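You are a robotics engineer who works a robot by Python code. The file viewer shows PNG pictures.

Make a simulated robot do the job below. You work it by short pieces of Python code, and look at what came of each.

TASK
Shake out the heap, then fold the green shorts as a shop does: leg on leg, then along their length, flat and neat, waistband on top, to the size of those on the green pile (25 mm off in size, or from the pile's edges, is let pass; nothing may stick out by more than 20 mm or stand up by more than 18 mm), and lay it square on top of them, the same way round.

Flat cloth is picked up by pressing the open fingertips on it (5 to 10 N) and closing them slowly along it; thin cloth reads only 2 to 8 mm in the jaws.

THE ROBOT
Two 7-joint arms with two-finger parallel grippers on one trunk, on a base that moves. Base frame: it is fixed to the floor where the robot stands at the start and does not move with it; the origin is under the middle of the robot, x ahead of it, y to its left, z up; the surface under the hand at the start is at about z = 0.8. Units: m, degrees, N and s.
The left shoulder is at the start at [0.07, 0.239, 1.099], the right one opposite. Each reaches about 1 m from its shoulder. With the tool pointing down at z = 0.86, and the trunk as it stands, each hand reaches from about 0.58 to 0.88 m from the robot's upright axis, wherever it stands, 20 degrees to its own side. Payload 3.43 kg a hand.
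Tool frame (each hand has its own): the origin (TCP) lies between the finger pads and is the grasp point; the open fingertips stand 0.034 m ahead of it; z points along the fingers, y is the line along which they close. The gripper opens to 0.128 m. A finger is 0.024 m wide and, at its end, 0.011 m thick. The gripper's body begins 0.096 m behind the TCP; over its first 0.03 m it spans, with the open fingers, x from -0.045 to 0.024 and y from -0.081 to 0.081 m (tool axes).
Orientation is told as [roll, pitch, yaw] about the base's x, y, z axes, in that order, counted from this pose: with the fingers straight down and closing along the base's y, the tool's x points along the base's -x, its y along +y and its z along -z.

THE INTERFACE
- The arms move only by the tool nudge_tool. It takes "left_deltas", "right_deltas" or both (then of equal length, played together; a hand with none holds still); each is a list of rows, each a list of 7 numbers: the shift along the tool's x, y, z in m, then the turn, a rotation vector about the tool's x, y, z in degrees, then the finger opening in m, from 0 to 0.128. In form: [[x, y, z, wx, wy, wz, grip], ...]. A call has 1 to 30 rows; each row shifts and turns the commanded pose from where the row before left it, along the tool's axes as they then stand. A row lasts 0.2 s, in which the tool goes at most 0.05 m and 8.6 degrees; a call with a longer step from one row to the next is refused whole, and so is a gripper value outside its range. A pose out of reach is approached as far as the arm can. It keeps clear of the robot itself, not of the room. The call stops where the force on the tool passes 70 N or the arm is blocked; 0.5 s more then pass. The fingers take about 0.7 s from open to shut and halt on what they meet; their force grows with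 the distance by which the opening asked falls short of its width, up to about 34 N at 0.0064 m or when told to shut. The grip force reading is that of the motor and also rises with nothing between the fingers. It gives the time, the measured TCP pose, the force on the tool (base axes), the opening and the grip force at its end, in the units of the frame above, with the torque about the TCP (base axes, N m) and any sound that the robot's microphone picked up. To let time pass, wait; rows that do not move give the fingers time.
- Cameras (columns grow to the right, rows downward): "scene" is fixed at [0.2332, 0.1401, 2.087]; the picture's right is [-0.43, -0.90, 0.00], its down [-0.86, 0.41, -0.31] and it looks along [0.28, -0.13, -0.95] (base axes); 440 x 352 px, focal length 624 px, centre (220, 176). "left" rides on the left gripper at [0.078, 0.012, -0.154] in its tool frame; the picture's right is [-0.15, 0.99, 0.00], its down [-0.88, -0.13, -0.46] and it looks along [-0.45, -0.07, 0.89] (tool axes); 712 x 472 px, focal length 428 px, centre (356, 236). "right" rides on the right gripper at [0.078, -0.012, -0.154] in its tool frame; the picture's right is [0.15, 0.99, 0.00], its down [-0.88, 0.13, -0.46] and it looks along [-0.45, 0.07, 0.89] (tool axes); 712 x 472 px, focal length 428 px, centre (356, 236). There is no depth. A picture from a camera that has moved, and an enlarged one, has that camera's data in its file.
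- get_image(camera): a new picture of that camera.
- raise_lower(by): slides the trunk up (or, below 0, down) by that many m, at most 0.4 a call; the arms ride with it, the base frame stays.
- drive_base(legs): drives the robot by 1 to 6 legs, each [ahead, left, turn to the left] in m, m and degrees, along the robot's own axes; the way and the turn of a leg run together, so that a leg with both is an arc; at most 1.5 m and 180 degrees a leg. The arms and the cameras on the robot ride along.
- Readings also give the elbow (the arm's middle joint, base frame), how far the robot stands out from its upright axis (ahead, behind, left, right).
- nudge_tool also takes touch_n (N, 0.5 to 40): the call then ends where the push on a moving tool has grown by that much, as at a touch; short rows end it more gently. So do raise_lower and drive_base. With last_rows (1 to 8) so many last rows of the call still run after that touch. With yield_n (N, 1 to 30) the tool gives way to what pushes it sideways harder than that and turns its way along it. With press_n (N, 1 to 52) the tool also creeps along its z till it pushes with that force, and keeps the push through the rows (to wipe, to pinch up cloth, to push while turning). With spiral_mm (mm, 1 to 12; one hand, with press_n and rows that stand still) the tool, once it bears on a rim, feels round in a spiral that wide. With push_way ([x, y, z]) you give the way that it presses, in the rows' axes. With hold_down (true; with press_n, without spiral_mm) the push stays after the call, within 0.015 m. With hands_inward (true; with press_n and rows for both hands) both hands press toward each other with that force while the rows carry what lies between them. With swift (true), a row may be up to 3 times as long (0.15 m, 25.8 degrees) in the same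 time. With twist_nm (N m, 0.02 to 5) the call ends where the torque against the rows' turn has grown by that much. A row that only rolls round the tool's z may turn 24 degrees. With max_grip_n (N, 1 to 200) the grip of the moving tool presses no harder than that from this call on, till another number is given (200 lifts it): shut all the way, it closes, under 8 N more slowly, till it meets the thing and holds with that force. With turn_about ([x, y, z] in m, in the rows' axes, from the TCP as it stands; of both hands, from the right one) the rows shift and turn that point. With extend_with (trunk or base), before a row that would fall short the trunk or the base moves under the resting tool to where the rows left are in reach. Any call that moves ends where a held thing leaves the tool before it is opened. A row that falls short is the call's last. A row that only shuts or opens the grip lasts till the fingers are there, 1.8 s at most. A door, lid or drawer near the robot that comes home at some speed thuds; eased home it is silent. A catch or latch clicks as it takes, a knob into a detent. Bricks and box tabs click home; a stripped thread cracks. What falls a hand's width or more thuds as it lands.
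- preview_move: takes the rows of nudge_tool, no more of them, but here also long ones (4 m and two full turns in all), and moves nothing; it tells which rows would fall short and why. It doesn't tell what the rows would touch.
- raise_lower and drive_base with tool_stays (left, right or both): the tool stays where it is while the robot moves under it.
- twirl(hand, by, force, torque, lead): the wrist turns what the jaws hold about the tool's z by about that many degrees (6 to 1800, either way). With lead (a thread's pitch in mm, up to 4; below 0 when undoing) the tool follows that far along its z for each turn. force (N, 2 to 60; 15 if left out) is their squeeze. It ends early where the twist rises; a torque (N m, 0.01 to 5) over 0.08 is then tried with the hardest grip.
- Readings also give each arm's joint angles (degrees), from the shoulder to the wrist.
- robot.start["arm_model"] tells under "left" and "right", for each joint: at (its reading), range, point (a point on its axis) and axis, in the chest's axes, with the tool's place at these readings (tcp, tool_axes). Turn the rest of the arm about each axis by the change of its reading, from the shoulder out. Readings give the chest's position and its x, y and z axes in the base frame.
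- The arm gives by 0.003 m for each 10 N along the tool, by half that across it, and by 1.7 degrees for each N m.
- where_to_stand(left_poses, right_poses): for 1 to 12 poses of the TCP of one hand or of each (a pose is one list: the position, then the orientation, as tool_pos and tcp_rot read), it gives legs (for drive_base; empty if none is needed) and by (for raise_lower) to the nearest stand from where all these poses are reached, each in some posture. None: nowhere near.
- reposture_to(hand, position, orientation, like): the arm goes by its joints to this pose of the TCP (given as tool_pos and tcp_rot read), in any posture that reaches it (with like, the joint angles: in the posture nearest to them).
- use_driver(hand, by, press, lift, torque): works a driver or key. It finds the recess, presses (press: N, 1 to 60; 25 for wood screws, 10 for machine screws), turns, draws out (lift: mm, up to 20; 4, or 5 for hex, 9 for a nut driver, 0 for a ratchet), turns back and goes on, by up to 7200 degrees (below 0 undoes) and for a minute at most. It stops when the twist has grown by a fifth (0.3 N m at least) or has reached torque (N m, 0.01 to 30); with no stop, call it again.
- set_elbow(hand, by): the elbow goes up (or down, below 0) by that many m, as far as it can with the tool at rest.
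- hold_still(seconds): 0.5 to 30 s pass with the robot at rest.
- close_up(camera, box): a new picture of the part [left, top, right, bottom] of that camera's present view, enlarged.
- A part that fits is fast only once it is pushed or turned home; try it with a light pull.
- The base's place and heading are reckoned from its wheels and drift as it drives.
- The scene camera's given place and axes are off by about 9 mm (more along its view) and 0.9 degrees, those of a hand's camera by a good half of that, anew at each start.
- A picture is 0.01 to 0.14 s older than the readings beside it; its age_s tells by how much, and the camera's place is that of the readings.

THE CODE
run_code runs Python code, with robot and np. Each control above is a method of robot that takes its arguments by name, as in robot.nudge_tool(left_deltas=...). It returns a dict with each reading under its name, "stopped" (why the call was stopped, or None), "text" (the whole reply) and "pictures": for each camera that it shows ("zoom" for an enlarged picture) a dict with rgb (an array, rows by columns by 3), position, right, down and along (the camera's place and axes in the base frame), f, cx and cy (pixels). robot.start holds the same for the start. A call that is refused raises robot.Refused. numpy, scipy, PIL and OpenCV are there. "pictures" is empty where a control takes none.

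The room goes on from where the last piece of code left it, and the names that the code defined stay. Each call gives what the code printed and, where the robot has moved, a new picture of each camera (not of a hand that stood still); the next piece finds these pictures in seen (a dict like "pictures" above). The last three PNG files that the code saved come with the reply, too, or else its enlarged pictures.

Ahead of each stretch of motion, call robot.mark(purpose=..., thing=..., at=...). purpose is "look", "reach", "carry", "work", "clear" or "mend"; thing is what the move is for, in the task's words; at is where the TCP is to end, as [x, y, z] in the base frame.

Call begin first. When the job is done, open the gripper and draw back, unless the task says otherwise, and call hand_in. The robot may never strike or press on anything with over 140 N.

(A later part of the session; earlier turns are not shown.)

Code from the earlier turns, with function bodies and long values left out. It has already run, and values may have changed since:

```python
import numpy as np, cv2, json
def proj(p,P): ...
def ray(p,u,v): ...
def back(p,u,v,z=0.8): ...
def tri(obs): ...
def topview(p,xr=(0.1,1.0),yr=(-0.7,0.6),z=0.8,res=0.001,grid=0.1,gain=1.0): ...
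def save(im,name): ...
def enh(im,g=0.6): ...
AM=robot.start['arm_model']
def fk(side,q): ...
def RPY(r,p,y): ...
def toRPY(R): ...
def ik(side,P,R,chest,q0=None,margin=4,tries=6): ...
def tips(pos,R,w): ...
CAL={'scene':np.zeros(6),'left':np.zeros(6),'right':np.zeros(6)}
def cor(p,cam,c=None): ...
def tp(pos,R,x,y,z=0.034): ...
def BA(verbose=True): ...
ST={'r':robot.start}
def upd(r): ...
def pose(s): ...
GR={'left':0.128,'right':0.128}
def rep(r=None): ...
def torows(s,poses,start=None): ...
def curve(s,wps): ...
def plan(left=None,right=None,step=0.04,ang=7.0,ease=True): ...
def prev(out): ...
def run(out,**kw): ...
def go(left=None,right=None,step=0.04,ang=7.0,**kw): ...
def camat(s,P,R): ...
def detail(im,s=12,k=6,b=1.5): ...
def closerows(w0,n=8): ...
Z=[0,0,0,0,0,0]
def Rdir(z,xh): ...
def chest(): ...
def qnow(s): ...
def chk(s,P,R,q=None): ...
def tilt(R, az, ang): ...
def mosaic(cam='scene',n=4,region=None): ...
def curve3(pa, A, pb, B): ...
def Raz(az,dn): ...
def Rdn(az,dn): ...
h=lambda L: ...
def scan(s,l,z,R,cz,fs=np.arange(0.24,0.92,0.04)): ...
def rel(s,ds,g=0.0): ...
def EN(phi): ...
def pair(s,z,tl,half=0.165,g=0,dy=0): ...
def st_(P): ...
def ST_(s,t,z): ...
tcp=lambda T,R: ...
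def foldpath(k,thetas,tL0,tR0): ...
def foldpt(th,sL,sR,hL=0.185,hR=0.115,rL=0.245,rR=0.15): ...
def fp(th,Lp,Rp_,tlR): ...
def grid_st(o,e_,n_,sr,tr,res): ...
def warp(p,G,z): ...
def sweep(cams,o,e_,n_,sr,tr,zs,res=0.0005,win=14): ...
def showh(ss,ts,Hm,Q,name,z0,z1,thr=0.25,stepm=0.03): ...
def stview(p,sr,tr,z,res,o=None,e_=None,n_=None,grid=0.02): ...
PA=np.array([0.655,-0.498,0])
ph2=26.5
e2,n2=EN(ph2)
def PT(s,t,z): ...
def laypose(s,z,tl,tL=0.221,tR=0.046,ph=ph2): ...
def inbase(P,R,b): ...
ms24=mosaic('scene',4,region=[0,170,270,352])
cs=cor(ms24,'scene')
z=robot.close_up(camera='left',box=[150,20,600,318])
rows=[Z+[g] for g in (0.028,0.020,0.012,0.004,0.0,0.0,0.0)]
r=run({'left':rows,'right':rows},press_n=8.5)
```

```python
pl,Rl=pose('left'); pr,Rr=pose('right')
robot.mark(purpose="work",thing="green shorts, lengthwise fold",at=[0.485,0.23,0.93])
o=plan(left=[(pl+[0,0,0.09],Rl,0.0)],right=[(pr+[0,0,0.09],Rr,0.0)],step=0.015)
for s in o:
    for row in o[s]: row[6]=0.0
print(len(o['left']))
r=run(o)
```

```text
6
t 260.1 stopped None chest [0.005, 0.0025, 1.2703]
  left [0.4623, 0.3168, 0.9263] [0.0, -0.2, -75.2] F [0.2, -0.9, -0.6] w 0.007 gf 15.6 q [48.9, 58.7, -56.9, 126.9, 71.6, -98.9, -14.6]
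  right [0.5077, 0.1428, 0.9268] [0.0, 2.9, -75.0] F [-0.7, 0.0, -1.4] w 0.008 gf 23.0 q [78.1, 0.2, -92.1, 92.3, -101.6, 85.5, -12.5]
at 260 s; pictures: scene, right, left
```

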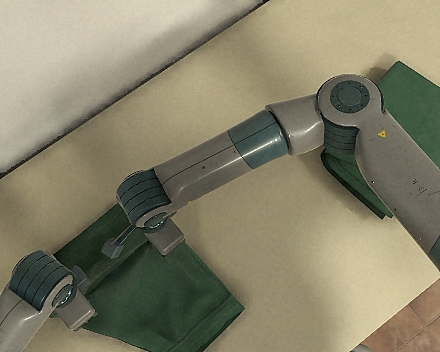

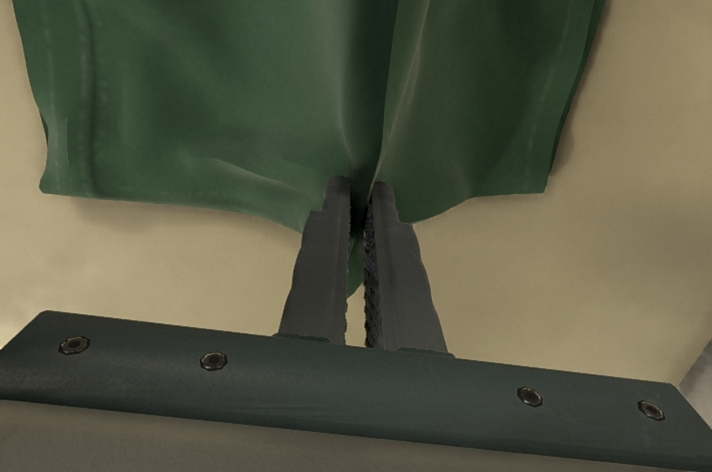

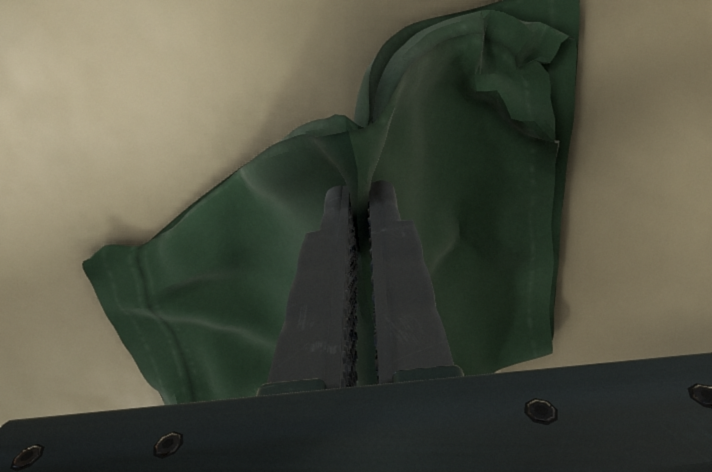

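```python
pl,Rl=pose('left'); pr,Rr=pose('right')
zt=1.135
o=plan(left=[(np.r_[pl[:2],zt],Rl,0.0)],right=[(np.r_[pr[:2],zt],Rr,0.0)],step=0.022)
for s in o:
    for row in o[s]: row[6]=0.0
r=prev(o)
if 'every row' in r['text']:
    robot.mark(purpose="work",thing="green shorts, lengthwise fold",at=[0.485,0.23,zt])
    r=run(o)
    print(r['text'])
```

```text
preview 10 rows: every row is in reach
t 263.4 stopped None chest [0.0053, 0.0026, 1.2732]
  left [0.4632, 0.3167, 1.1345] [-0.1, -0.2, -75.2] F [0.6, -0.8, -0.8] w 0.007 gf 16.1 q [87.2, 61.0, -68.3, 127.1, 100.6, -105.9, -7.9]
  right [0.5076, 0.1422, 1.1343] [0.0, 2.8, -75.0] F [-0.2, 0.8, -1.5] w 0.008 gf 22.8 q [93.8, -0.5, -79.1, 92.9, -85.3, 97.7, -10.8]
clock: 263.4
left_tool_pos: [0.4632, 0.3167, 1.1345]
left_tcp_rot: [-0.1, -0.2, -75.2]
left_ft_force: [0.6, -0.8, -0.8]
left_ft_torque: [0.01, 0.09, -0.01]
left_grip_width: 0.007
left_gripper_force: 16.1
left_joint angles: [87.2, 61.0, -68.3, 127.1, 100.6, -105.9, -7.9]
left_elbow: [0.305, 0.599, 1.274]
right_tool_pos: [0.5076, 0.1422, 1.1343]
right_tcp_rot: [0.0, 2.8, -75.0]
right_ft_force: [-0.2, 0.8, -1.5]
right_ft_torque: [-0.07, -0.02, 0.02]
right_grip_width: 0.008
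right_gripper_force: 22.8
right_joint angles: [93.8, -0.5, -79.1, 92.9, -85.3, 97.7, -10.8]
right_elbow: [0.497, -0.204, 1.308]
left joints allow a turn about the tool's z of: [160.0, -180.0]
right joints allow a turn about the tool's z of: [180.0, -160.0]
trunk travel left (down, up): [-0.751, 0.189]
robot x, y, heading: [-0.0009, 0.0006, -0.0]
stands out: [0.58, 0.3, 0.68, 0.3]
chest position: [0.0053, 0.0026, 1.2732]
chest axes: [[1.0, 0.0, -0.0041], [0.0, 1.0, -0.002], [0.0041, 0.002, 1.0]]
at 263 s; pictures: scene, right, left
```

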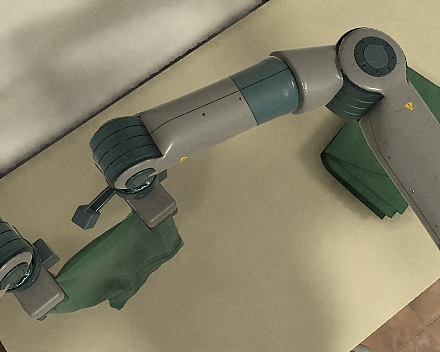

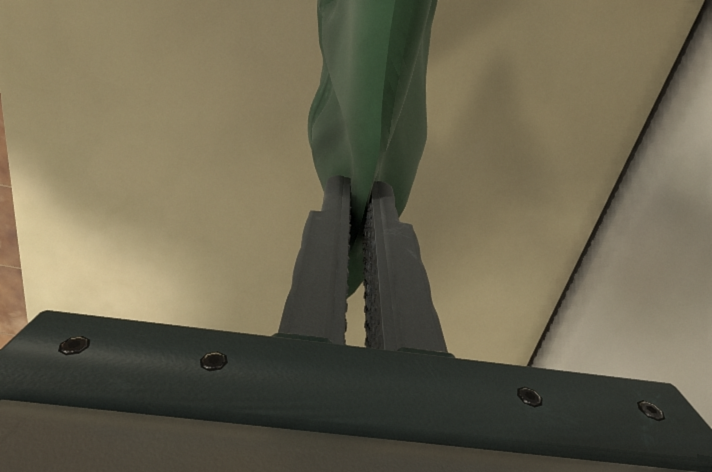

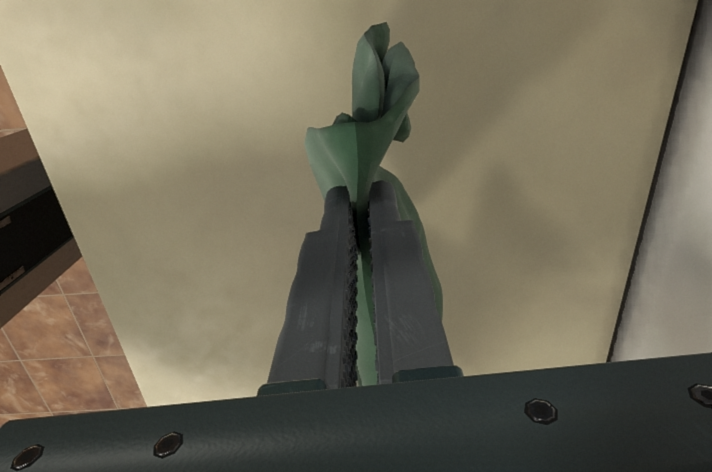

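```python
z1=robot.close_up(camera='scene',box=[0,170,220,346])
z2=robot.close_up(camera='left',box=[240,0,500,240])
z3=robot.close_up(camera='scene',box=[290,50,440,240])
```

```text
at 266 s; pictures: 803_zoom.png, 804_zoom.png, 805_zoom.png
```

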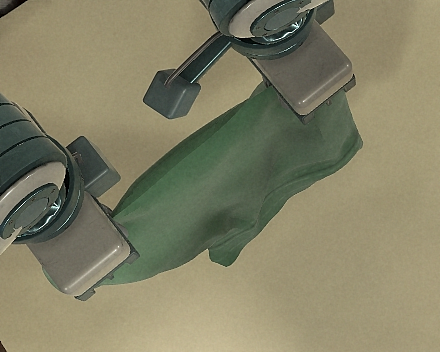

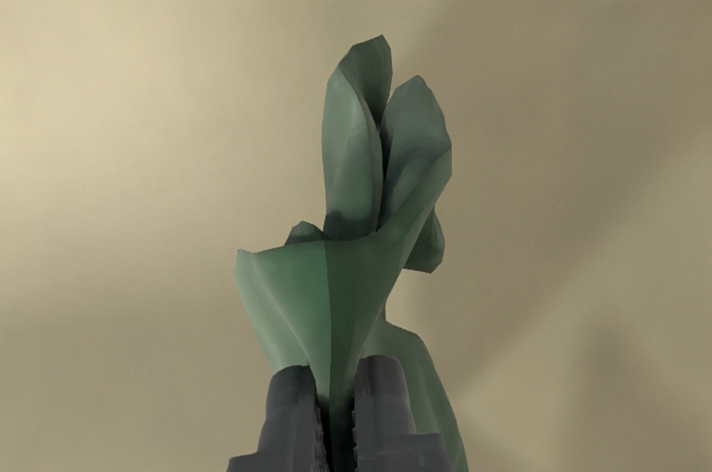

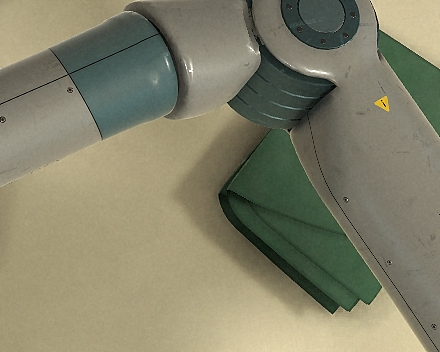

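```python
S0={k:dict(v) for k,v in seen.items()}
r0=dict(ST['r'])
def laypose(s,z,tl,tL=0.224,tR=0.045,ph=ph2,dR=2.8):
    A=tilt(RPY(0,0,ph-90),ph+180,tl); B=tilt(RPY(0,dR,ph-90),ph+180,tl)
    return (tcp(PT(s,tL,z),A),A,0),(tcp(PT(s,tR,z),B),B,0)
pl,Rl=pose('left'); pr,Rr=pose('right')
Tl=pl+0.034*Rl[:,2]; Tr=pr+0.034*Rr[:,2]
print('tips',Tl,Tr,np.linalg.norm(Tl-Tr),np.degrees(np.arctan2(*(Tl-Tr)[[1,0]]))-90)
print([AM[s]['range'] for s in('left','right')])
for b in [(0.05,-0.43,12),(0.03,-0.5,12),(0.05,-0.55,12),(0.03,-0.6,12),(0.0,-0.5,12),(0.06,-0.65,12)]:
    print('BASE',b)
    for i,s in enumerate(('left','right')):
        q=qnow(s)
        for k in [(-0.29,1.10,10),(-0.17,0.97,30),(-0.03,0.858,50)]:
            P,R,_=laypose(*k)[i]
            P,R=inbase(P,R,b)
            q=chk(s,np.round(P,3),R,q)
```

```text
tips [0.46317294 0.3165701  1.10050026] [0.50717013 0.1438043  1.10034059] 0.17828011355283865 14.287460639542473
[[[-66.0, 170.0], [-23.0, 147.0], [-147.0, 147.0], [2.0, 144.0], [-164.0, 164.0], [-115.0, 115.0], [-172.0, 172.0]], [[-66.0, 170.0], [-23.0, 147.0], [-147.0, 147.0], [2.0, 144.0], [-164.0, 164.0], [-115.0, 115.0], [-172.0, 172.0]]]
BASE (0.05, -0.43, 12)
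left [ 0.247 -0.047  1.133] err 0.00 [102.   3. -81. 135. 111. -80.  56.] elbow [0.49 0.23 1.37] wrist [ 0.29 -0.04  1.37]
left [ 0.373 -0.014  0.999] err 0.00 [ 80.  19. -89. 114. 109. -82.  17.] elbow [0.48 0.35 1.2 ] wrist [0.49 0.02 1.2 ]
left [0.518 0.024 0.88 ] err 0.00 [  67.   13.  -88.   62.  117. -100.  -25.] elbow [0.46 0.3  1.11] wrist [0.69 0.07 1.03]
right [ 0.292 -0.221  1.133] err 4.51 [ 140.   43. -132.  140.  -52.   67.  -33.] elbow [ 0.3  -0.51  1.51] wrist [ 0.39 -0.22  1.37]
right [ 0.419 -0.189  0.999] err 0.00 [ 112.   30. -133.  114.  -54.   70.  -43.] elbow [ 0.43 -0.43  1.4 ] wrist [ 0.54 -0.17  1.2 ]
right [ 0.563 -0.151  0.88 ] err 0.00 [  85.    6. -133.   50.  -43.  101.  -72.] elbow [ 0.5  -0.26  1.21] wrist [ 0.74 -0.12  1.03]
BASE (0.03, -0.5, 12)
left [0.281 0.018 1.133] err 0.00 [ 97.  15. -78. 139. 112. -86.  50.] elbow [0.49 0.32 1.33] wrist [0.32 0.03 1.37]
left [0.408 0.051 0.999] err 0.00 [ 77.  28. -85. 113. 109. -89.   9.] elbow [0.46 0.41 1.19] wrist [0.52 0.08 1.2 ]
left [0.552 0.088 0.88 ] err 0.00 [  67.   15.  -85.   56.  114. -106.  -33.] elbow [0.46 0.32 1.12] wrist [0.73 0.13 1.03]
right [ 0.326 -0.157  1.133] err 1.05 [ 123.   39. -110.  140.  -59.   72.  -14.] elbow [ 0.37 -0.48  1.46] wrist [ 0.38 -0.15  1.37]
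right [ 0.453 -0.124  0.999] err 0.00 [  99.   27. -114.  105.  -59.   82.  -35.] elbow [ 0.46 -0.4   1.32] wrist [ 0.57 -0.11  1.2 ]
right [ 0.597 -0.087  0.88 ] err 0.30 [  79.   -8. -143.   22.  -33.  111.  -80.] elbow [ 0.48 -0.16  1.17] wrist [ 0.77 -0.05  1.03]
BASE (0.05, -0.55, 12)
left [0.271 0.071 1.133] err 2.50 [ 128.   20. -109.  140.  125.  -58.   26.] elbow [0.4  0.36 1.52] wrist [0.34 0.06 1.37]
left [0.398 0.104 0.999] err 0.00 [  98.   32. -112.  117.  120.  -69.   -3.] elbow [0.45 0.45 1.31] wrist [0.51 0.13 1.2 ]
left [0.543 0.141 0.88 ] err 0.00 [  78.   21. -109.   61.  131.  -96.  -41.] elbow [0.47 0.37 1.18] wrist [0.72 0.19 1.03]
right [ 0.317 -0.104  1.133] err 0.32 [114.  31. -98. 140. -62.  75.  -1.] elbow [ 0.42 -0.43  1.43] wrist [ 0.36 -0.1   1.37]
right [ 0.444 -0.071  0.999] err 0.00 [  92.   22. -104.  104.  -63.   87.  -27.] elbow [ 0.48 -0.37  1.28] wrist [ 0.56 -0.05  1.2 ]
right [ 0.588 -0.034  0.88 ] err 0.71 [  78.  -13. -143.   20.  -31.  111.  -77.] elbow [ 0.47 -0.12  1.16] wrist [ 0.76 -0.    1.04]
BASE (0.03, -0.6, 12)
left [0.301 0.116 1.133] err 2.13 [ 124.   30. -109.  140.  123.  -65.   20.] elbow [0.39 0.43 1.48] wrist [0.36 0.12 1.37]
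left [0.428 0.148 0.999] err 0.00 [  98.   37. -112.  113.  120.  -74.  -10.] elbow [0.43 0.48 1.31] wrist [0.54 0.18 1.2 ]
left [0.573 0.186 0.88 ] err 0.00 [  77.   20. -109.   51.  130. -102.  -49.] elbow [0.47 0.36 1.17] wrist [0.75 0.23 1.03]
right [ 0.347 -0.059  1.133] err 0.00 [ 93.  24. -76. 133. -68.  95.   7.] elbow [ 0.47 -0.38  1.31] wrist [ 0.39 -0.06  1.37]
right [ 0.474 -0.027  0.999] err 0.00 [ 79.  17. -86.  94. -71. 102. -23.] elbow [ 0.48 -0.33  1.2 ] wrist [ 0.59 -0.01  1.2 ]
right [0.618 0.011 0.88 ] err 3.94 [  77.  -16. -143.   14.  -30.  111.  -76.] elbow [ 0.46 -0.1   1.16] wrist [0.76 0.03 1.05]
BASE (0.0, -0.5, 12)
left [0.31  0.012 1.133] err 0.00 [ 95.  16. -78. 134. 111. -89.  45.] elbow [0.49 0.33 1.32] wrist [0.35 0.02 1.37]
left [0.437 0.044 0.999] err 0.00 [ 76.  26. -83. 107. 109. -91.   6.] elbow [0.46 0.4  1.19] wrist [0.55 0.07 1.2 ]
left [0.581 0.082 0.88 ] err 0.00 [  68.   10.  -84.   43.  111. -110.  -39.] elbow [0.47 0.28 1.12] wrist [0.76 0.13 1.03]
right [ 0.355 -0.163  1.133] err 0.00 [ 92.  41. -74. 138. -65.  98.  -5.] elbow [ 0.41 -0.5   1.3 ] wrist [ 0.4  -0.16  1.37]
right [ 0.482 -0.131  0.999] err 0.00 [ 79.  29. -86. 100. -72. 105. -30.] elbow [ 0.45 -0.42  1.2 ] wrist [ 0.6  -0.11  1.2 ]
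right [ 0.626 -0.093  0.88 ] err 2.26 [  79.   -8. -143.   19.  -34.  111.  -82.] elbow [ 0.48 -0.16  1.17] wrist [ 0.78 -0.07  1.04]
BASE (0.06, -0.65, 12)
left [0.282 0.171 1.133] err 4.95 [ 129.   38. -115.  140.  127.  -68.    9.] elbow [0.36 0.48 1.49] wrist [0.38 0.17 1.37]
left [0.409 0.204 0.999] err 0.00 [ 103.   44. -120.  118.  121.  -73.  -15.] elbow [0.39 0.52 1.33] wrist [0.52 0.23 1.2 ]
left [0.554 0.241 0.88 ] err 0.00 [  80.   27. -115.   58.  132.  -99.  -51.] elbow [0.46 0.41 1.19] wrist [0.73 0.29 1.03]
right [ 0.328 -0.004  1.133] err 0.00 [ 94.  15. -77. 130. -69.  93.  13.] elbow [ 0.49 -0.32  1.31] wrist [ 0.37 -0.    1.37]
right [0.455 0.029 0.999] err 0.00 [ 79.  10. -86.  92. -71. 100. -19.] elbow [ 0.49 -0.28  1.2 ] wrist [0.57 0.05 1.2 ]
right [0.599 0.066 0.88 ] err 4.27 [  76.  -19. -128.   15.  -42.  111.  -70.] elbow [ 0.45 -0.07  1.16] wrist [0.74 0.08 1.05]
at 266 s; pictures: none, as the robot has not moved
```

```python
print(chest(), [np.round(fk(s,qnow(s))[2][1]+chest(),3) for s in ('left','right')])
def laypath(keys,b=None,**kw):
    L=[];Rr_=[]
    for k in keys:
        a,c=laypose(*k,**kw)
        if b is not None:
            a=inbase(a[0],a[1],b)+(0,); c=inbase(c[0],c[1],b)+(0,)
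        L.append(a);Rr_.append(c)
    return L,Rr_
keys=[(-0.27,1.095,10),(-0.225,1.04,18),(-0.17,0.98,28),(-0.11,0.92,38),(-0.06,0.875,46),(-0.03,0.858,50)]
for b in [(0.05,-0.43,12),(0.03,-0.43,12),(0.03,-0.5,12),(0.02,-0.47,12),(0.05,-0.5,12),(0.04,-0.47,6),(0.04,-0.42,0),(0.04,-0.5,18),(0.06,-0.55,20)]:
    L,R_=laypath(keys,b)
    o={'left':torows('left',L),'right':torows('right',R_)}
    try:
        r=robot.preview_move(left_deltas=o['left'],right_deltas=o['right'])
        print(b,r['text'][:500].replace('\n',' | '))
    except robot.Refused as ex: print(b,'refused',ex)
```

```text
[0.0053 0.0026 1.2732] [array([0.07 , 0.243, 1.274]), array([ 0.07 , -0.236,  1.274])]
(0.05, -0.43, 12) right hand would fall short: row 1 (row 1: joint 4 at its end (1 is at the shoulder); short by 0.029 m and 1.0 degrees; another posture of the arm reaches the last pose; with extend_with the robot looks for a place from which the rows are in reach)
(0.03, -0.43, 12) every row is in reach
(0.03, -0.5, 12) every row is in reach
(0.02, -0.47, 12) every row is in reach
(0.05, -0.5, 12) every row is in reach
(0.04, -0.47, 6) every row is in reach
(0.04, -0.42, 0) right hand would fall short: row 6 (row 6: joint 6 at its end (1 is at the shoulder); short by 0.008 m and 1.0 degrees; the last pose is in reach with the trunk moved by -0.05 m; with extend_with the robot looks for a place from which the rows are in reach)
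(0.04, -0.5, 18) right hand would fall short: row 1 (row 1: joint 4 at its end (1 is at the shoulder); short by 0.008 m and 0.0 degrees; another posture of the arm reaches the last pose; with extend_with the robot looks for a place from which the rows are in reach)
(0.06, -0.55, 20) right hand would fall short: row 1 (row 1: joint 4 at its end (1 is at the shoulder); short by 0.004 m and 0.0 degrees; another posture of the arm reaches the last pose; with extend_with the robot looks for a place from which the rows are in reach)
at 266 s; pictures: scene
```

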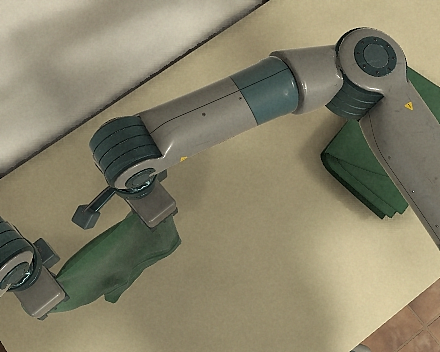

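```python
def ok(b,keys=keys):
    L,R_=laypath(keys,b)
    r=robot.preview_move(left_deltas=torows('left',L),right_deltas=torows('right',R_))
    return 'every row' in r['text']
for th in (6,12):
    for y in (-0.46,-0.52,-0.58):
        print(th,y,[(x,ok((x,y,th))) for x in (-0.02,0.0,0.02,0.04,0.06,0.08)])
```

```text
6 -0.46 [(-0.02, False), (0.0, False), (0.02, False), (0.04, True), (0.06, True), (0.08, False)]
6 -0.52 [(-0.02, False), (0.0, False), (0.02, False), (0.04, False), (0.06, False), (0.08, False)]
6 -0.58 [(-0.02, False), (0.0, False), (0.02, False), (0.04, False), (0.06, False), (0.08, False)]
12 -0.46 [(-0.02, False), (0.0, False), (0.02, True), (0.04, True), (0.06, False), (0.08, False)]
12 -0.52 [(-0.02, False), (0.0, False), (0.02, False), (0.04, True), (0.06, True), (0.08, False)]
12 -0.58 [(-0.02, False), (0.0, False), (0.02, False), (0.04, False), (0.06, False), (0.08, False)]
at 266 s; pictures: scene
```

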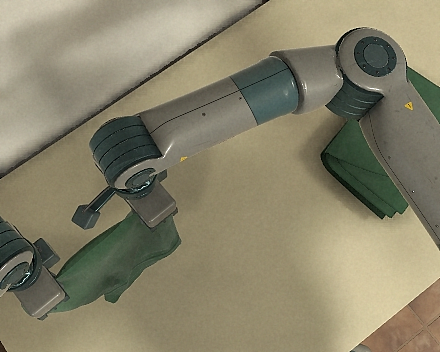

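```python
robot.mark(purpose="carry",thing="green shorts to the green pile",at=[0.47,-0.16,1.135])
r=upd(robot.drive_base(legs=[[-0.005,-0.478,11.0]]))
rep(); print(r['text'][-420:])
```

```text
t 268.2 stopped None chest [0.046, -0.4658, 1.2732]
  left [0.4315, -0.0658, 1.1349] [0.0, 0.0, -63.7] F [0.3, -0.7, -0.9] w 0.007 gf 16.4 q [87.2, 61.1, -68.3, 127.2, 100.6, -105.9, -7.9]
  right [0.5104, -0.2265, 1.135] [0.0, 3.0, -63.5] F [-0.8, 0.7, -1.5] w 0.008 gf 23.1 q [93.9, -0.7, -79.2, 92.6, -85.3, 97.7, -10.8]
2, -0.05]
right_grip_width: 0.008
right_gripper_force: 23.1
right_joint angles: [93.9, -0.7, -79.2, 92.6, -85.3, 97.7, -10.8]
right_elbow: [0.5681, -0.564, 1.309]
trunk travel left (down, up): [-0.754, 0.186]
robot x, y, heading: [0.0407, -0.4628, 11.5]
stands out: [0.58, 0.3, 0.68, 0.3]
chest position: [0.046, -0.4658, 1.2732]
chest axes: [[0.9797, 0.2003, -0.0041], [-0.2003, 0.9797, 0.0011], [0.0042, -0.0002, 1.0]]
at 268 s; pictures: scene, right, left
```

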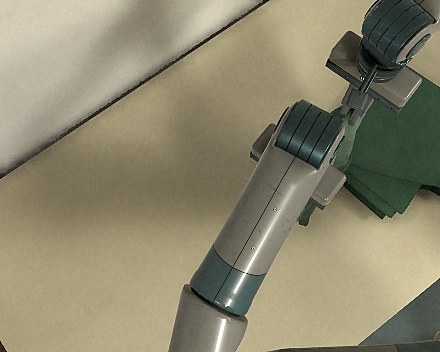

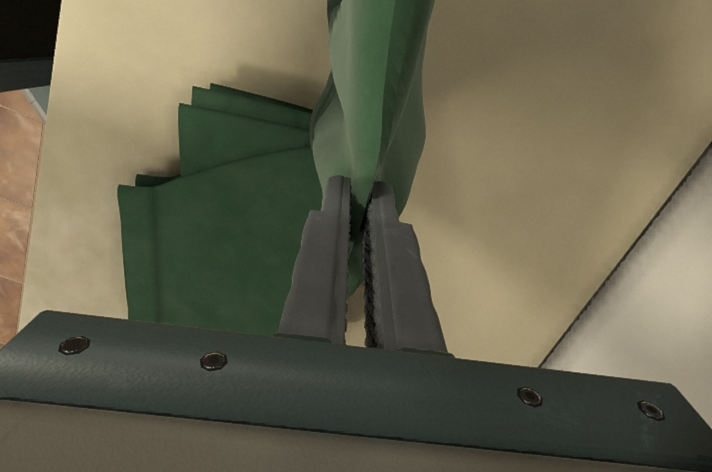

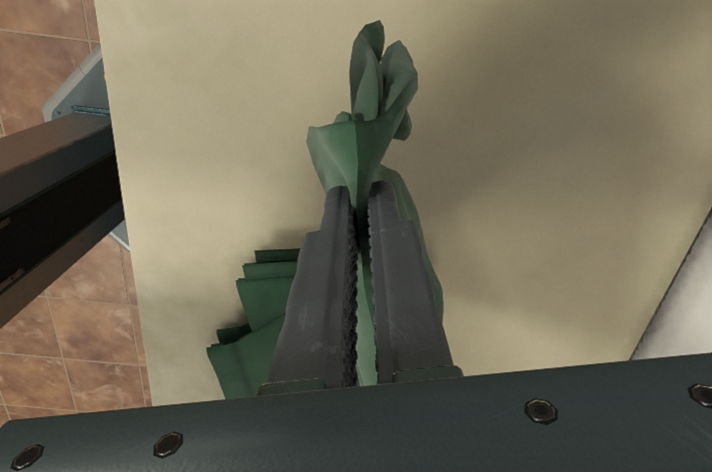

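```python
S1={k:dict(v) for k,v in seen.items()}
cl=cor(seen['left'],'left'); cr=cor(seen['right'],'right'); cs=cor(seen['scene'],'scene') if 'scene' in CAL else seen['scene']
from PIL import Image
def crop(p,box,k=4):
    im=Image.fromarray(np.asarray(p['rgb']).astype(np.uint8)).crop(box); return im.resize((im.width*k,im.height*k),Image.BICUBIC)
a=crop(seen['right'],(100,70,330,330),3); b=crop(seen['left'],(190,220,330,410),4)
W=Image.new('RGB',(a.width+b.width,max(a.height,b.height))); W.paste(a,(0,0)); W.paste(b,(a.width,0)); W.save('pair.png')
for nm,(l,r_) in {'D':((207,348),(118,185)),'D2':((217,331),(136,175)),'h1':((237,279),(179,104)),'h2':((243,264),(193,87)),'h3':((255,251),(210,84))}.items():
    print(nm,tri([(cl,*l),(cr,*r_)]), back(cr,*r_,0.84))
for nm,P in {'A':(0.655,-0.498,0.83),'B':(0.537,-0.251,0.83),'C':(0.42,-0.621,0.84),'D':(0.337,-0.448,0.84),'h1':(0.354,-0.328,0.835),'h2':(0.357,-0.306,0.82)}.items():
    print(nm,np.round(proj(cl,np.array(P))),np.round(proj(cr,np.array(P))),np.round(proj(cs,np.array(P))))
print(PA,ph2)
```

```text
D (array([ 0.33263353, -0.44267999,  0.82980849]), [array([-0.8,  0.2]), array([1. , 0.1])]) [ 0.33454539 -0.43720638  0.84      ]
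D2 (array([ 0.33668199, -0.43626555,  0.79965523]), [array([-0.6,  0.2]), array([0.8, 0.1])]) [ 0.34633091 -0.41487483  0.84      ]
h1 (array([ 0.34933891, -0.32349101,  0.8225877 ]), [array([-1.2,  0.2]), array([1.5, 0.3])]) [ 0.35222531 -0.31832932  0.84      ]
h2 (array([ 0.35269254, -0.3000721 ,  0.82048762]), [array([-0.6,  0.1]), array([0.8, 0.2])]) [ 0.35660044 -0.29490085  0.84      ]
h3 (array([ 0.36053661, -0.29383608,  0.79314196]), [array([-0.8,  0.1]), array([1. , 0.2])]) [ 0.36939643 -0.28238139  0.84      ]
A [410. 425.] [328. 347.] [397.  64.]
B [394. 276.] [362. 151.] [325. 154.]
C [242. 449.] [126. 331.] [505. 129.]
D [206. 357.] [116. 194.] [456. 197.]
h1 [236. 288.] [178. 112.] [401. 215.]
h2 [245. 269.] [195.  94.] [389. 220.]
[ 0.655 -0.498  0.   ] 26.5
at 268 s; pictures: pair.png
```

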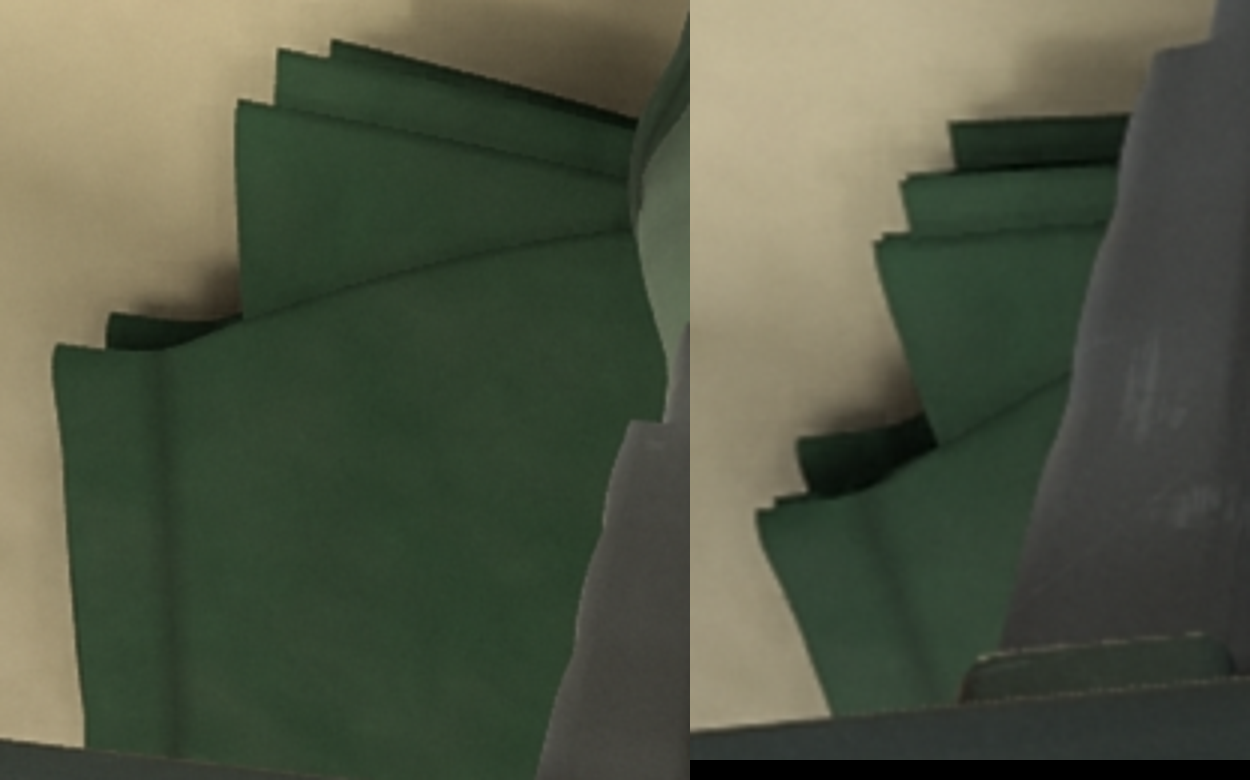

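```python
a=back(cr,118,188,0.835); b=back(cr,128,316,0.835); print('waist edge heading',np.degrees(np.arctan2(*(a-b)[[1,0]]))-90)
for nm,p,pts in (('now R',cr,[(545,362),(708,147)]),('before R',cor(S0['right'],'right'),[(531,362),(705,3)])):
    a,b=[back(p,*q,0.80) for q in pts]; print(nm,a,b,np.degrees(np.arctan2(*(b-a)[[1,0]])), 0.98*a[0]+0.2*a[1], 0.98*b[0]+0.2*b[1])
PA0=PA.copy(); PA=PA0+np.array([-0.004,0.007,0])
keys=[(-0.275,1.105,10),(-0.225,1.04,18),(-0.17,0.98,28),(-0.11,0.92,38),(-0.06,0.875,46),(-0.03,0.858,50)]
L,R_=laypath(keys)
r=robot.preview_move(left_deltas=torows('left',L),right_deltas=torows('right',R_)); print(r['text'])
if 'every row' in r['text']:
    o=plan(left=L[:1],right=R_[:1],step=0.025)
    for s in o:
        for row in o[s]: row[6]=0.0
    r=prev(o)
    if 'every row' in r['text']:
        robot.mark(purpose="carry",thing="green shorts to the green pile",at=list((L[0][0]+R_[0][0])/2))
        r=run(o)
```

```text
waist edge heading 26.304564536672473
now R [ 0.94697496 -0.35791825  0.8       ] [ 0.87186036 -0.01914737  0.8       ] 102.5017575615261 0.8564518103327287 0.850593679708826
before R [ 0.89025069 -0.08315527  0.8       ] [0.79265844 0.38657772 0.8       ] 101.73686315334065 0.8558146214529265 0.8541208171791519
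every row is in reach
preview 15 rows: every row is in reach
t 274.7 stopped None chest [0.0456, -0.4654, 1.2736]
  left [0.309, -0.408, 1.1382] [-9.7, -0.1, -63.6] F [1.5, -1.1, 0.0] w 0.007 gf 15.8 q [98.0, 11.9, -76.6, 138.7, 112.0, -86.2, 53.1]
  right [0.3898, -0.5697, 1.1377] [-9.9, 2.7, -63.9] F [-0.6, 1.0, -1.5] w 0.008 gf 22.8 q [91.0, 40.6, -68.9, 143.9, -61.9, 99.1, 2.3]
at 275 s; pictures: scene, right, left
```

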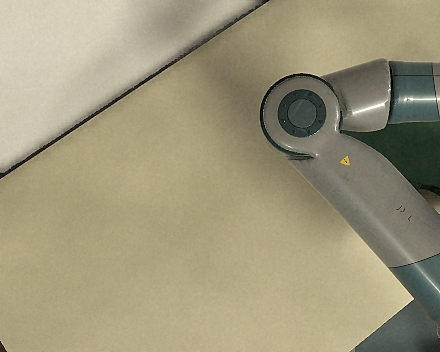

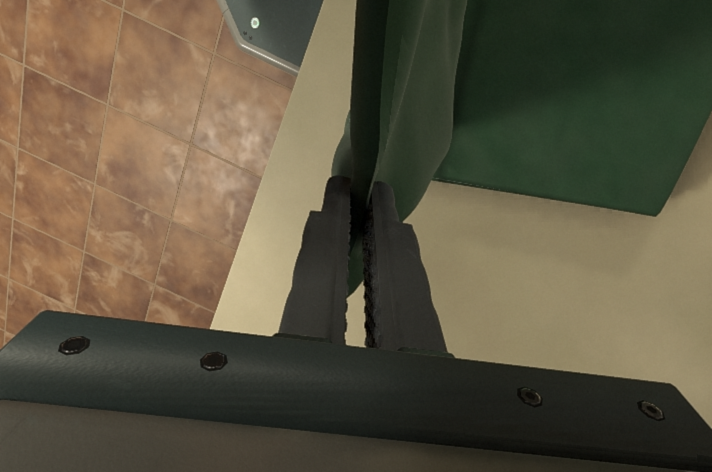

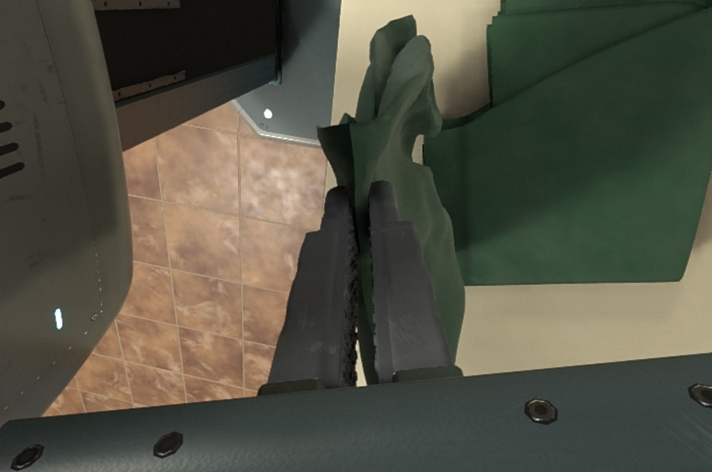

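```python
S2={k:dict(v) for k,v in seen.items()}
cl=cor(seen['left'],'left'); cr=cor(seen['right'],'right')
def pt_(P): d=np.array(P)-PA; return np.round([d@e2,d@n2,P[2]],4)
P,res=tri([(cl,681,281),(cr,657,216)]); print('A',P,pt_(P),res)
for z in (0.83,):
    print('left cam edge',[pt_(back(cl,*q,z)) for q in [(468,285),(570,283),(681,281),(700,222),(711,180)]])
    print('right cam edge',[pt_(back(cr,*q,z)) for q in [(437,181),(550,198),(657,216),(685,165),(711,115)]])
    print('waist D',[pt_(back(cl,*q,z)) for q in [(424,137),(423,160),(488,26),(492,105)]])
za=robot.close_up(camera='left',box=[290,0,590,200])
zb=robot.close_up(camera='left',box=[330,150,630,380])
zc=robot.close_up(camera='right',box=[280,0,620,240])
```

```text
A [ 0.64898042 -0.48559817  0.84999398] [6.0e-04 5.7e-03 8.5e-01] [array([-0.2, -0.1]), array([0.2, 0.1])]
left cam edge [array([-0.2195, -0.0071,  0.83  ]), array([-0.103 , -0.0075,  0.83  ]), array([ 0.0118, -0.0081,  0.83  ]), array([0.0164, 0.0654, 0.83  ]), array([0.0171, 0.1118, 0.83  ])]
right cam edge [array([-0.2213, -0.0081,  0.83  ]), array([-0.099 , -0.0024,  0.83  ]), array([1.16e-02, 7.00e-04, 8.30e-01]), array([0.0146, 0.0572, 0.83  ]), array([0.0161, 0.1069, 0.83  ])]
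waist D [array([-0.2597,  0.1828,  0.83  ]), array([-0.2626,  0.1577,  0.83  ]), array([-0.1942,  0.2801,  0.83  ]), array([-0.1907,  0.2082,  0.83  ])]
at 276 s; pictures: 859_zoom.png, 860_zoom.png, 861_zoom.png
```

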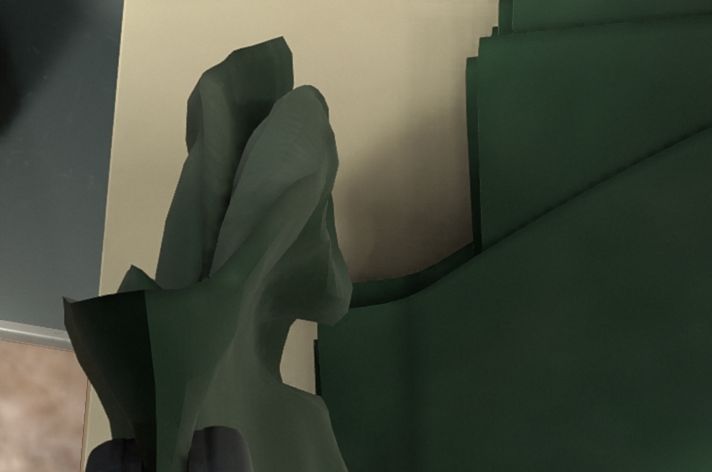

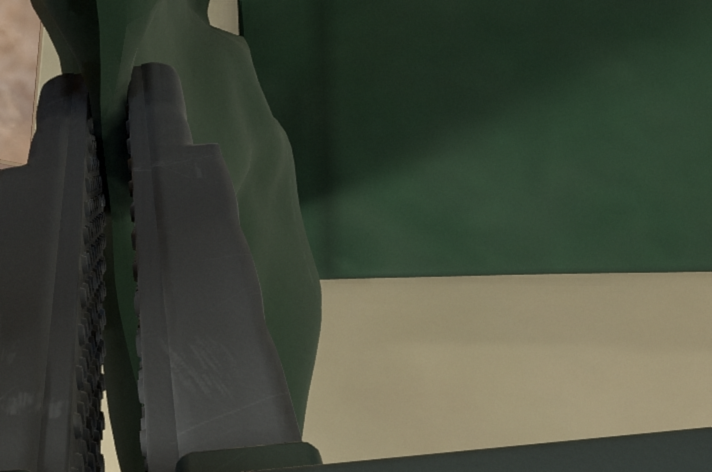

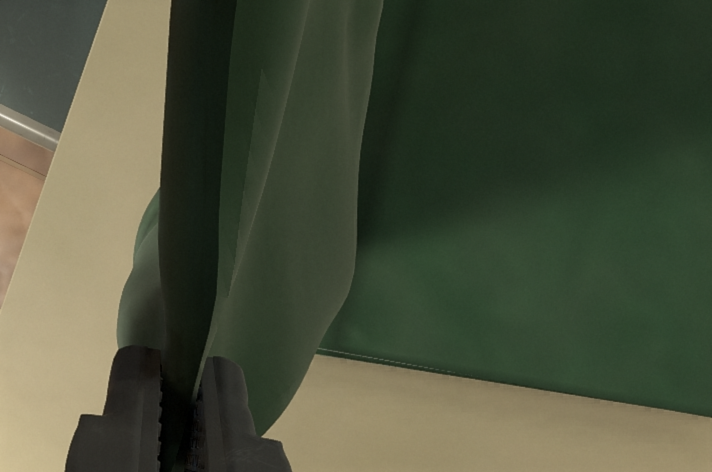

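```python
c0l=cor(S0['left'],'left'); c0r=cor(S0['right'],'right'); c0s=cor(S0['scene'],'scene') if 'scene' in CAL else S0['scene']
for nm,obs in {'waistL':[(c0l,346,113),(c0s,112.5,303)],'waistL2':[(c0l,340,114),(c0s,106,300)],'waistR':[(c0r,308,140),(c0s,180.5,243)],'waistR2':[(c0r,312,170),(c0s,180.5,243)]}.items():
    P,res=tri(obs); print(nm,np.round(P,3),np.round(st_(P),3),res)
for z in (0.86,0.88,0.9,0.93):
    print(z,np.round(st_(back(c0s,180.5,243,z)),3),np.round(st_(back(c0s,112.5,303,z)),3))
```

```text
waistL [0.454 0.284 0.745] [-0.029  0.199] [array([3.6, 2.8]), array([-0.3,  2.7])]
waistL2 [0.452 0.29  0.8  ] [-0.03   0.205] [array([7.4, 6. ]), array([-0.7,  5.3])]
waistR [0.475 0.109 0.9  ] [-0.054  0.025] [array([2.9, 7.8]), array([-1.5,  3.7])]
waistR2 [0.479 0.102 0.928] [-0.052  0.016] [array([-3.2, -5.2]), array([ 0.5, -2.8])]
0.86 [-0.042  0.015] [-0.048  0.188]
0.88 [-0.046  0.016] [-0.051  0.187]
0.9 [-0.05   0.018] [-0.055  0.185]
0.93 [-0.056  0.02 ] [-0.061  0.184]
at 276 s; pictures: none, as the robot has not moved
```

```python
k1=[(-0.258,1.06,18),(-0.228,1.02,26),(-0.2,0.998,30),(-0.165,0.975,34)]
k2=[(-0.12,0.94,39),(-0.074,0.90,44),(-0.042,0.87,48),(-0.024,0.858,50)]
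L,R_=laypath(k1+k2)
r=robot.preview_move(left_deltas=torows('left',L),right_deltas=torows('right',R_)); print(r['text'])
def shut(o,g=0.0):
    for s in o:
        for row in o[s]: row[6]=g
    return o
L,R_=laypath(k1)
o=shut(plan(left=L,right=R_,step=0.016,ang=3))
r=prev(o)
if 'every row' in r['text']:
    robot.mark(purpose="carry",thing="green shorts onto the green pile",at=list((lambda k:(k[0][0]+k[1][0])/2)(laypose(*k2[-1]))))
    r=run(o)
```

```text
every row is in reach
preview 12 rows: every row is in reach
t 279.9 stopped None chest [0.0463, -0.4647, 1.273]
  left [0.4197, -0.3553, 1.0027] [-34.3, 0.2, -63.6] F [3.3, 0.1, 0.7] w 0.0067 gf 16.0 q [75.2, 25.9, -83.0, 112.6, 111.4, -89.0, 11.5]
  right [0.5017, -0.5175, 1.0039] [-34.0, 2.4, -65.1] F [-1.0, 2.6, 0.4] w 0.0077 gf 21.9 q [83.8, 31.7, -92.7, 106.5, -65.8, 99.8, -27.3]
at 280 s; pictures: scene, right, left
```

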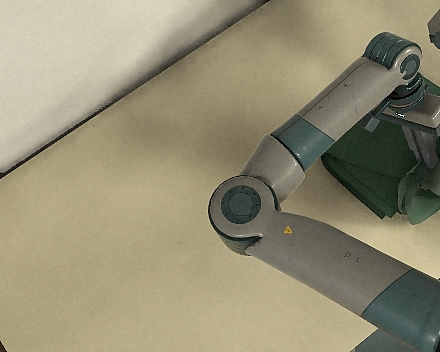

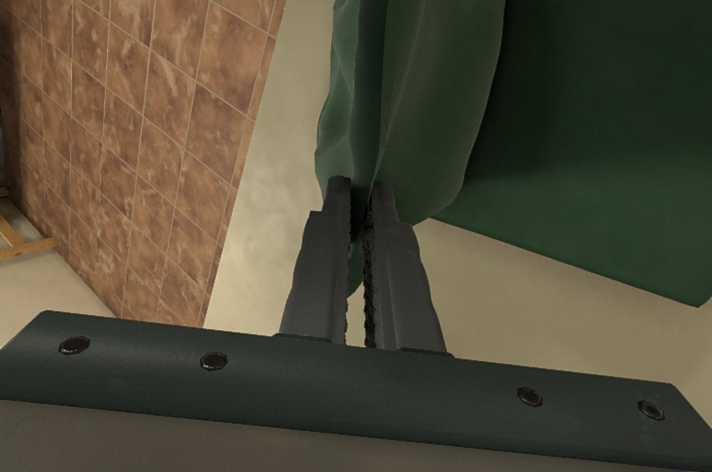

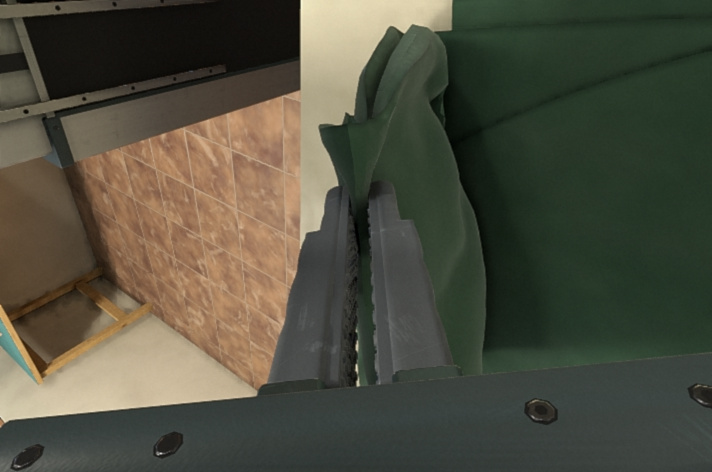

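```python
S3={k:dict(v) for k,v in seen.items()}
za=robot.close_up(camera='left',box=[280,0,580,200])
zb=robot.close_up(camera='scene',box=[330,130,440,240])
cl=cor(seen['left'],'left'); cr=cor(seen['right'],'right')
for nm,P in {'D':PT(-0.262,0.185,0.835),'C':PT(-0.262,0,0.835),'hem':PT(-0.19,0.28,0.83),'hemR':PT(-0.19,0.0,0.84),'belowR':PT(-0.165,0.045,0.84),'belowL':PT(-0.165,0.224,0.84)}.items():
    print(nm,np.round(proj(cl,P)),np.round(proj(cr,P)))
```

```text
D [367. 172.] [384. -60.]
C [390. 339.] [347. 183.]
hem [441.  43.] [ 526. -253.]
hemR [452. 364.] [416. 210.]
belowR [477. 334.] [458. 164.]
belowL [473. 130.] [ 535. -138.]
at 280 s; pictures: 866_zoom.png, 867_zoom.png
```

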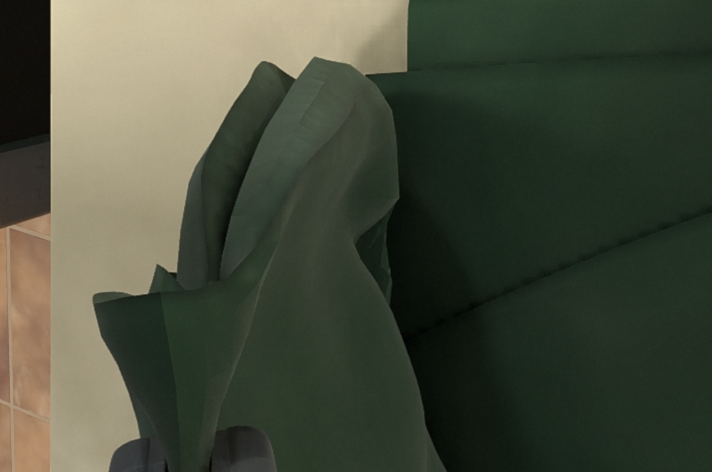

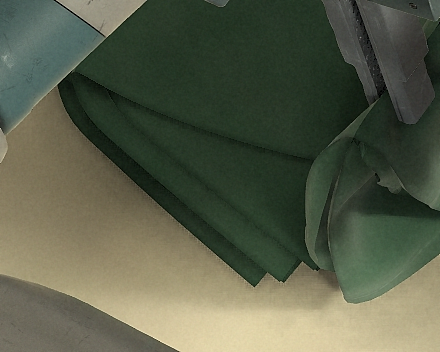

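```python
k2=[(-0.12,0.94,39),(-0.074,0.90,44),(-0.045,0.872,48),(-0.03,0.862,50)]
L,R_=laypath(k2)
o=shut(plan(left=L,right=R_,step=0.016,ang=3))
r=prev(o)
if 'every row' in r['text']:
    r=run(o)
    for s in('left','right'):
        p,R=pose(s); print(s,pt_(p+0.034*R[:,2]))
```

```text
preview 12 rows: every row is in reach
t 282.8 stopped None chest [0.0464, -0.4642, 1.2734]
  left [0.5465, -0.292, 0.8842] [-50.2, -0.4, -63.3] F [1.9, -0.1, 2.7] w 0.007 gf 16.2 q [66.6, 17.7, -83.9, 64.4, 114.7, -103.0, -26.6]
  right [0.6275, -0.4542, 0.8838] [-49.9, 1.8, -65.9] F [-1.3, 1.3, 2.2] w 0.0077 gf 21.9 q [77.3, 4.3, -109.9, 42.1, -60.8, 111.4, -65.1]
left [-0.0308  0.2245  0.8624]
right [-0.0306  0.0452  0.8619]
at 283 s; pictures: scene, right, left
```

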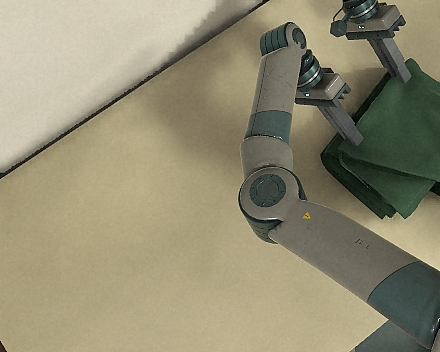

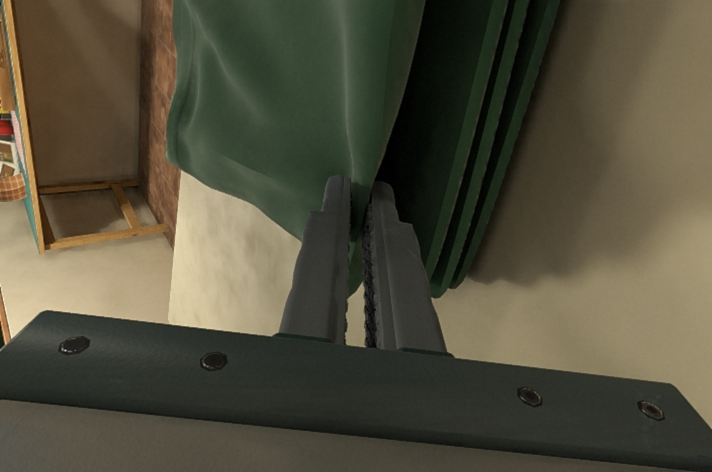

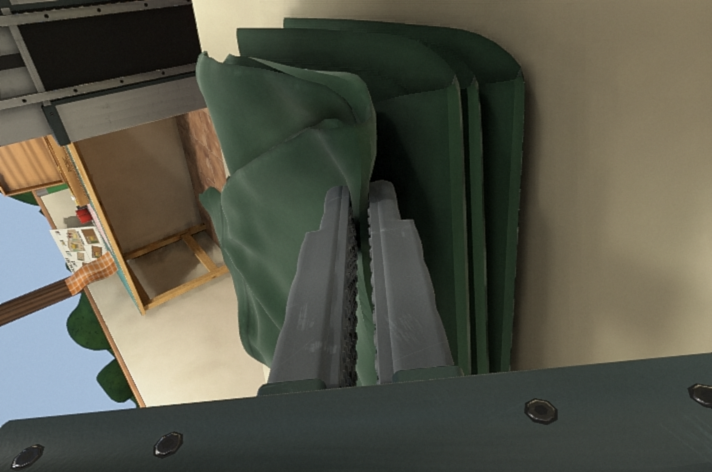

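```python
S4={k:dict(v) for k,v in seen.items()}
cl=cor(seen['left'],'left'); cr=cor(seen['right'],'right')
zb=robot.close_up(camera='scene',box=[300,40,440,240])
za=robot.close_up(camera='left',box=[170,0,530,240])
zc=robot.close_up(camera='right',box=[140,60,500,300])
```

```text
at 283 s; pictures: 871_zoom.png, 872_zoom.png, 873_zoom.png
```

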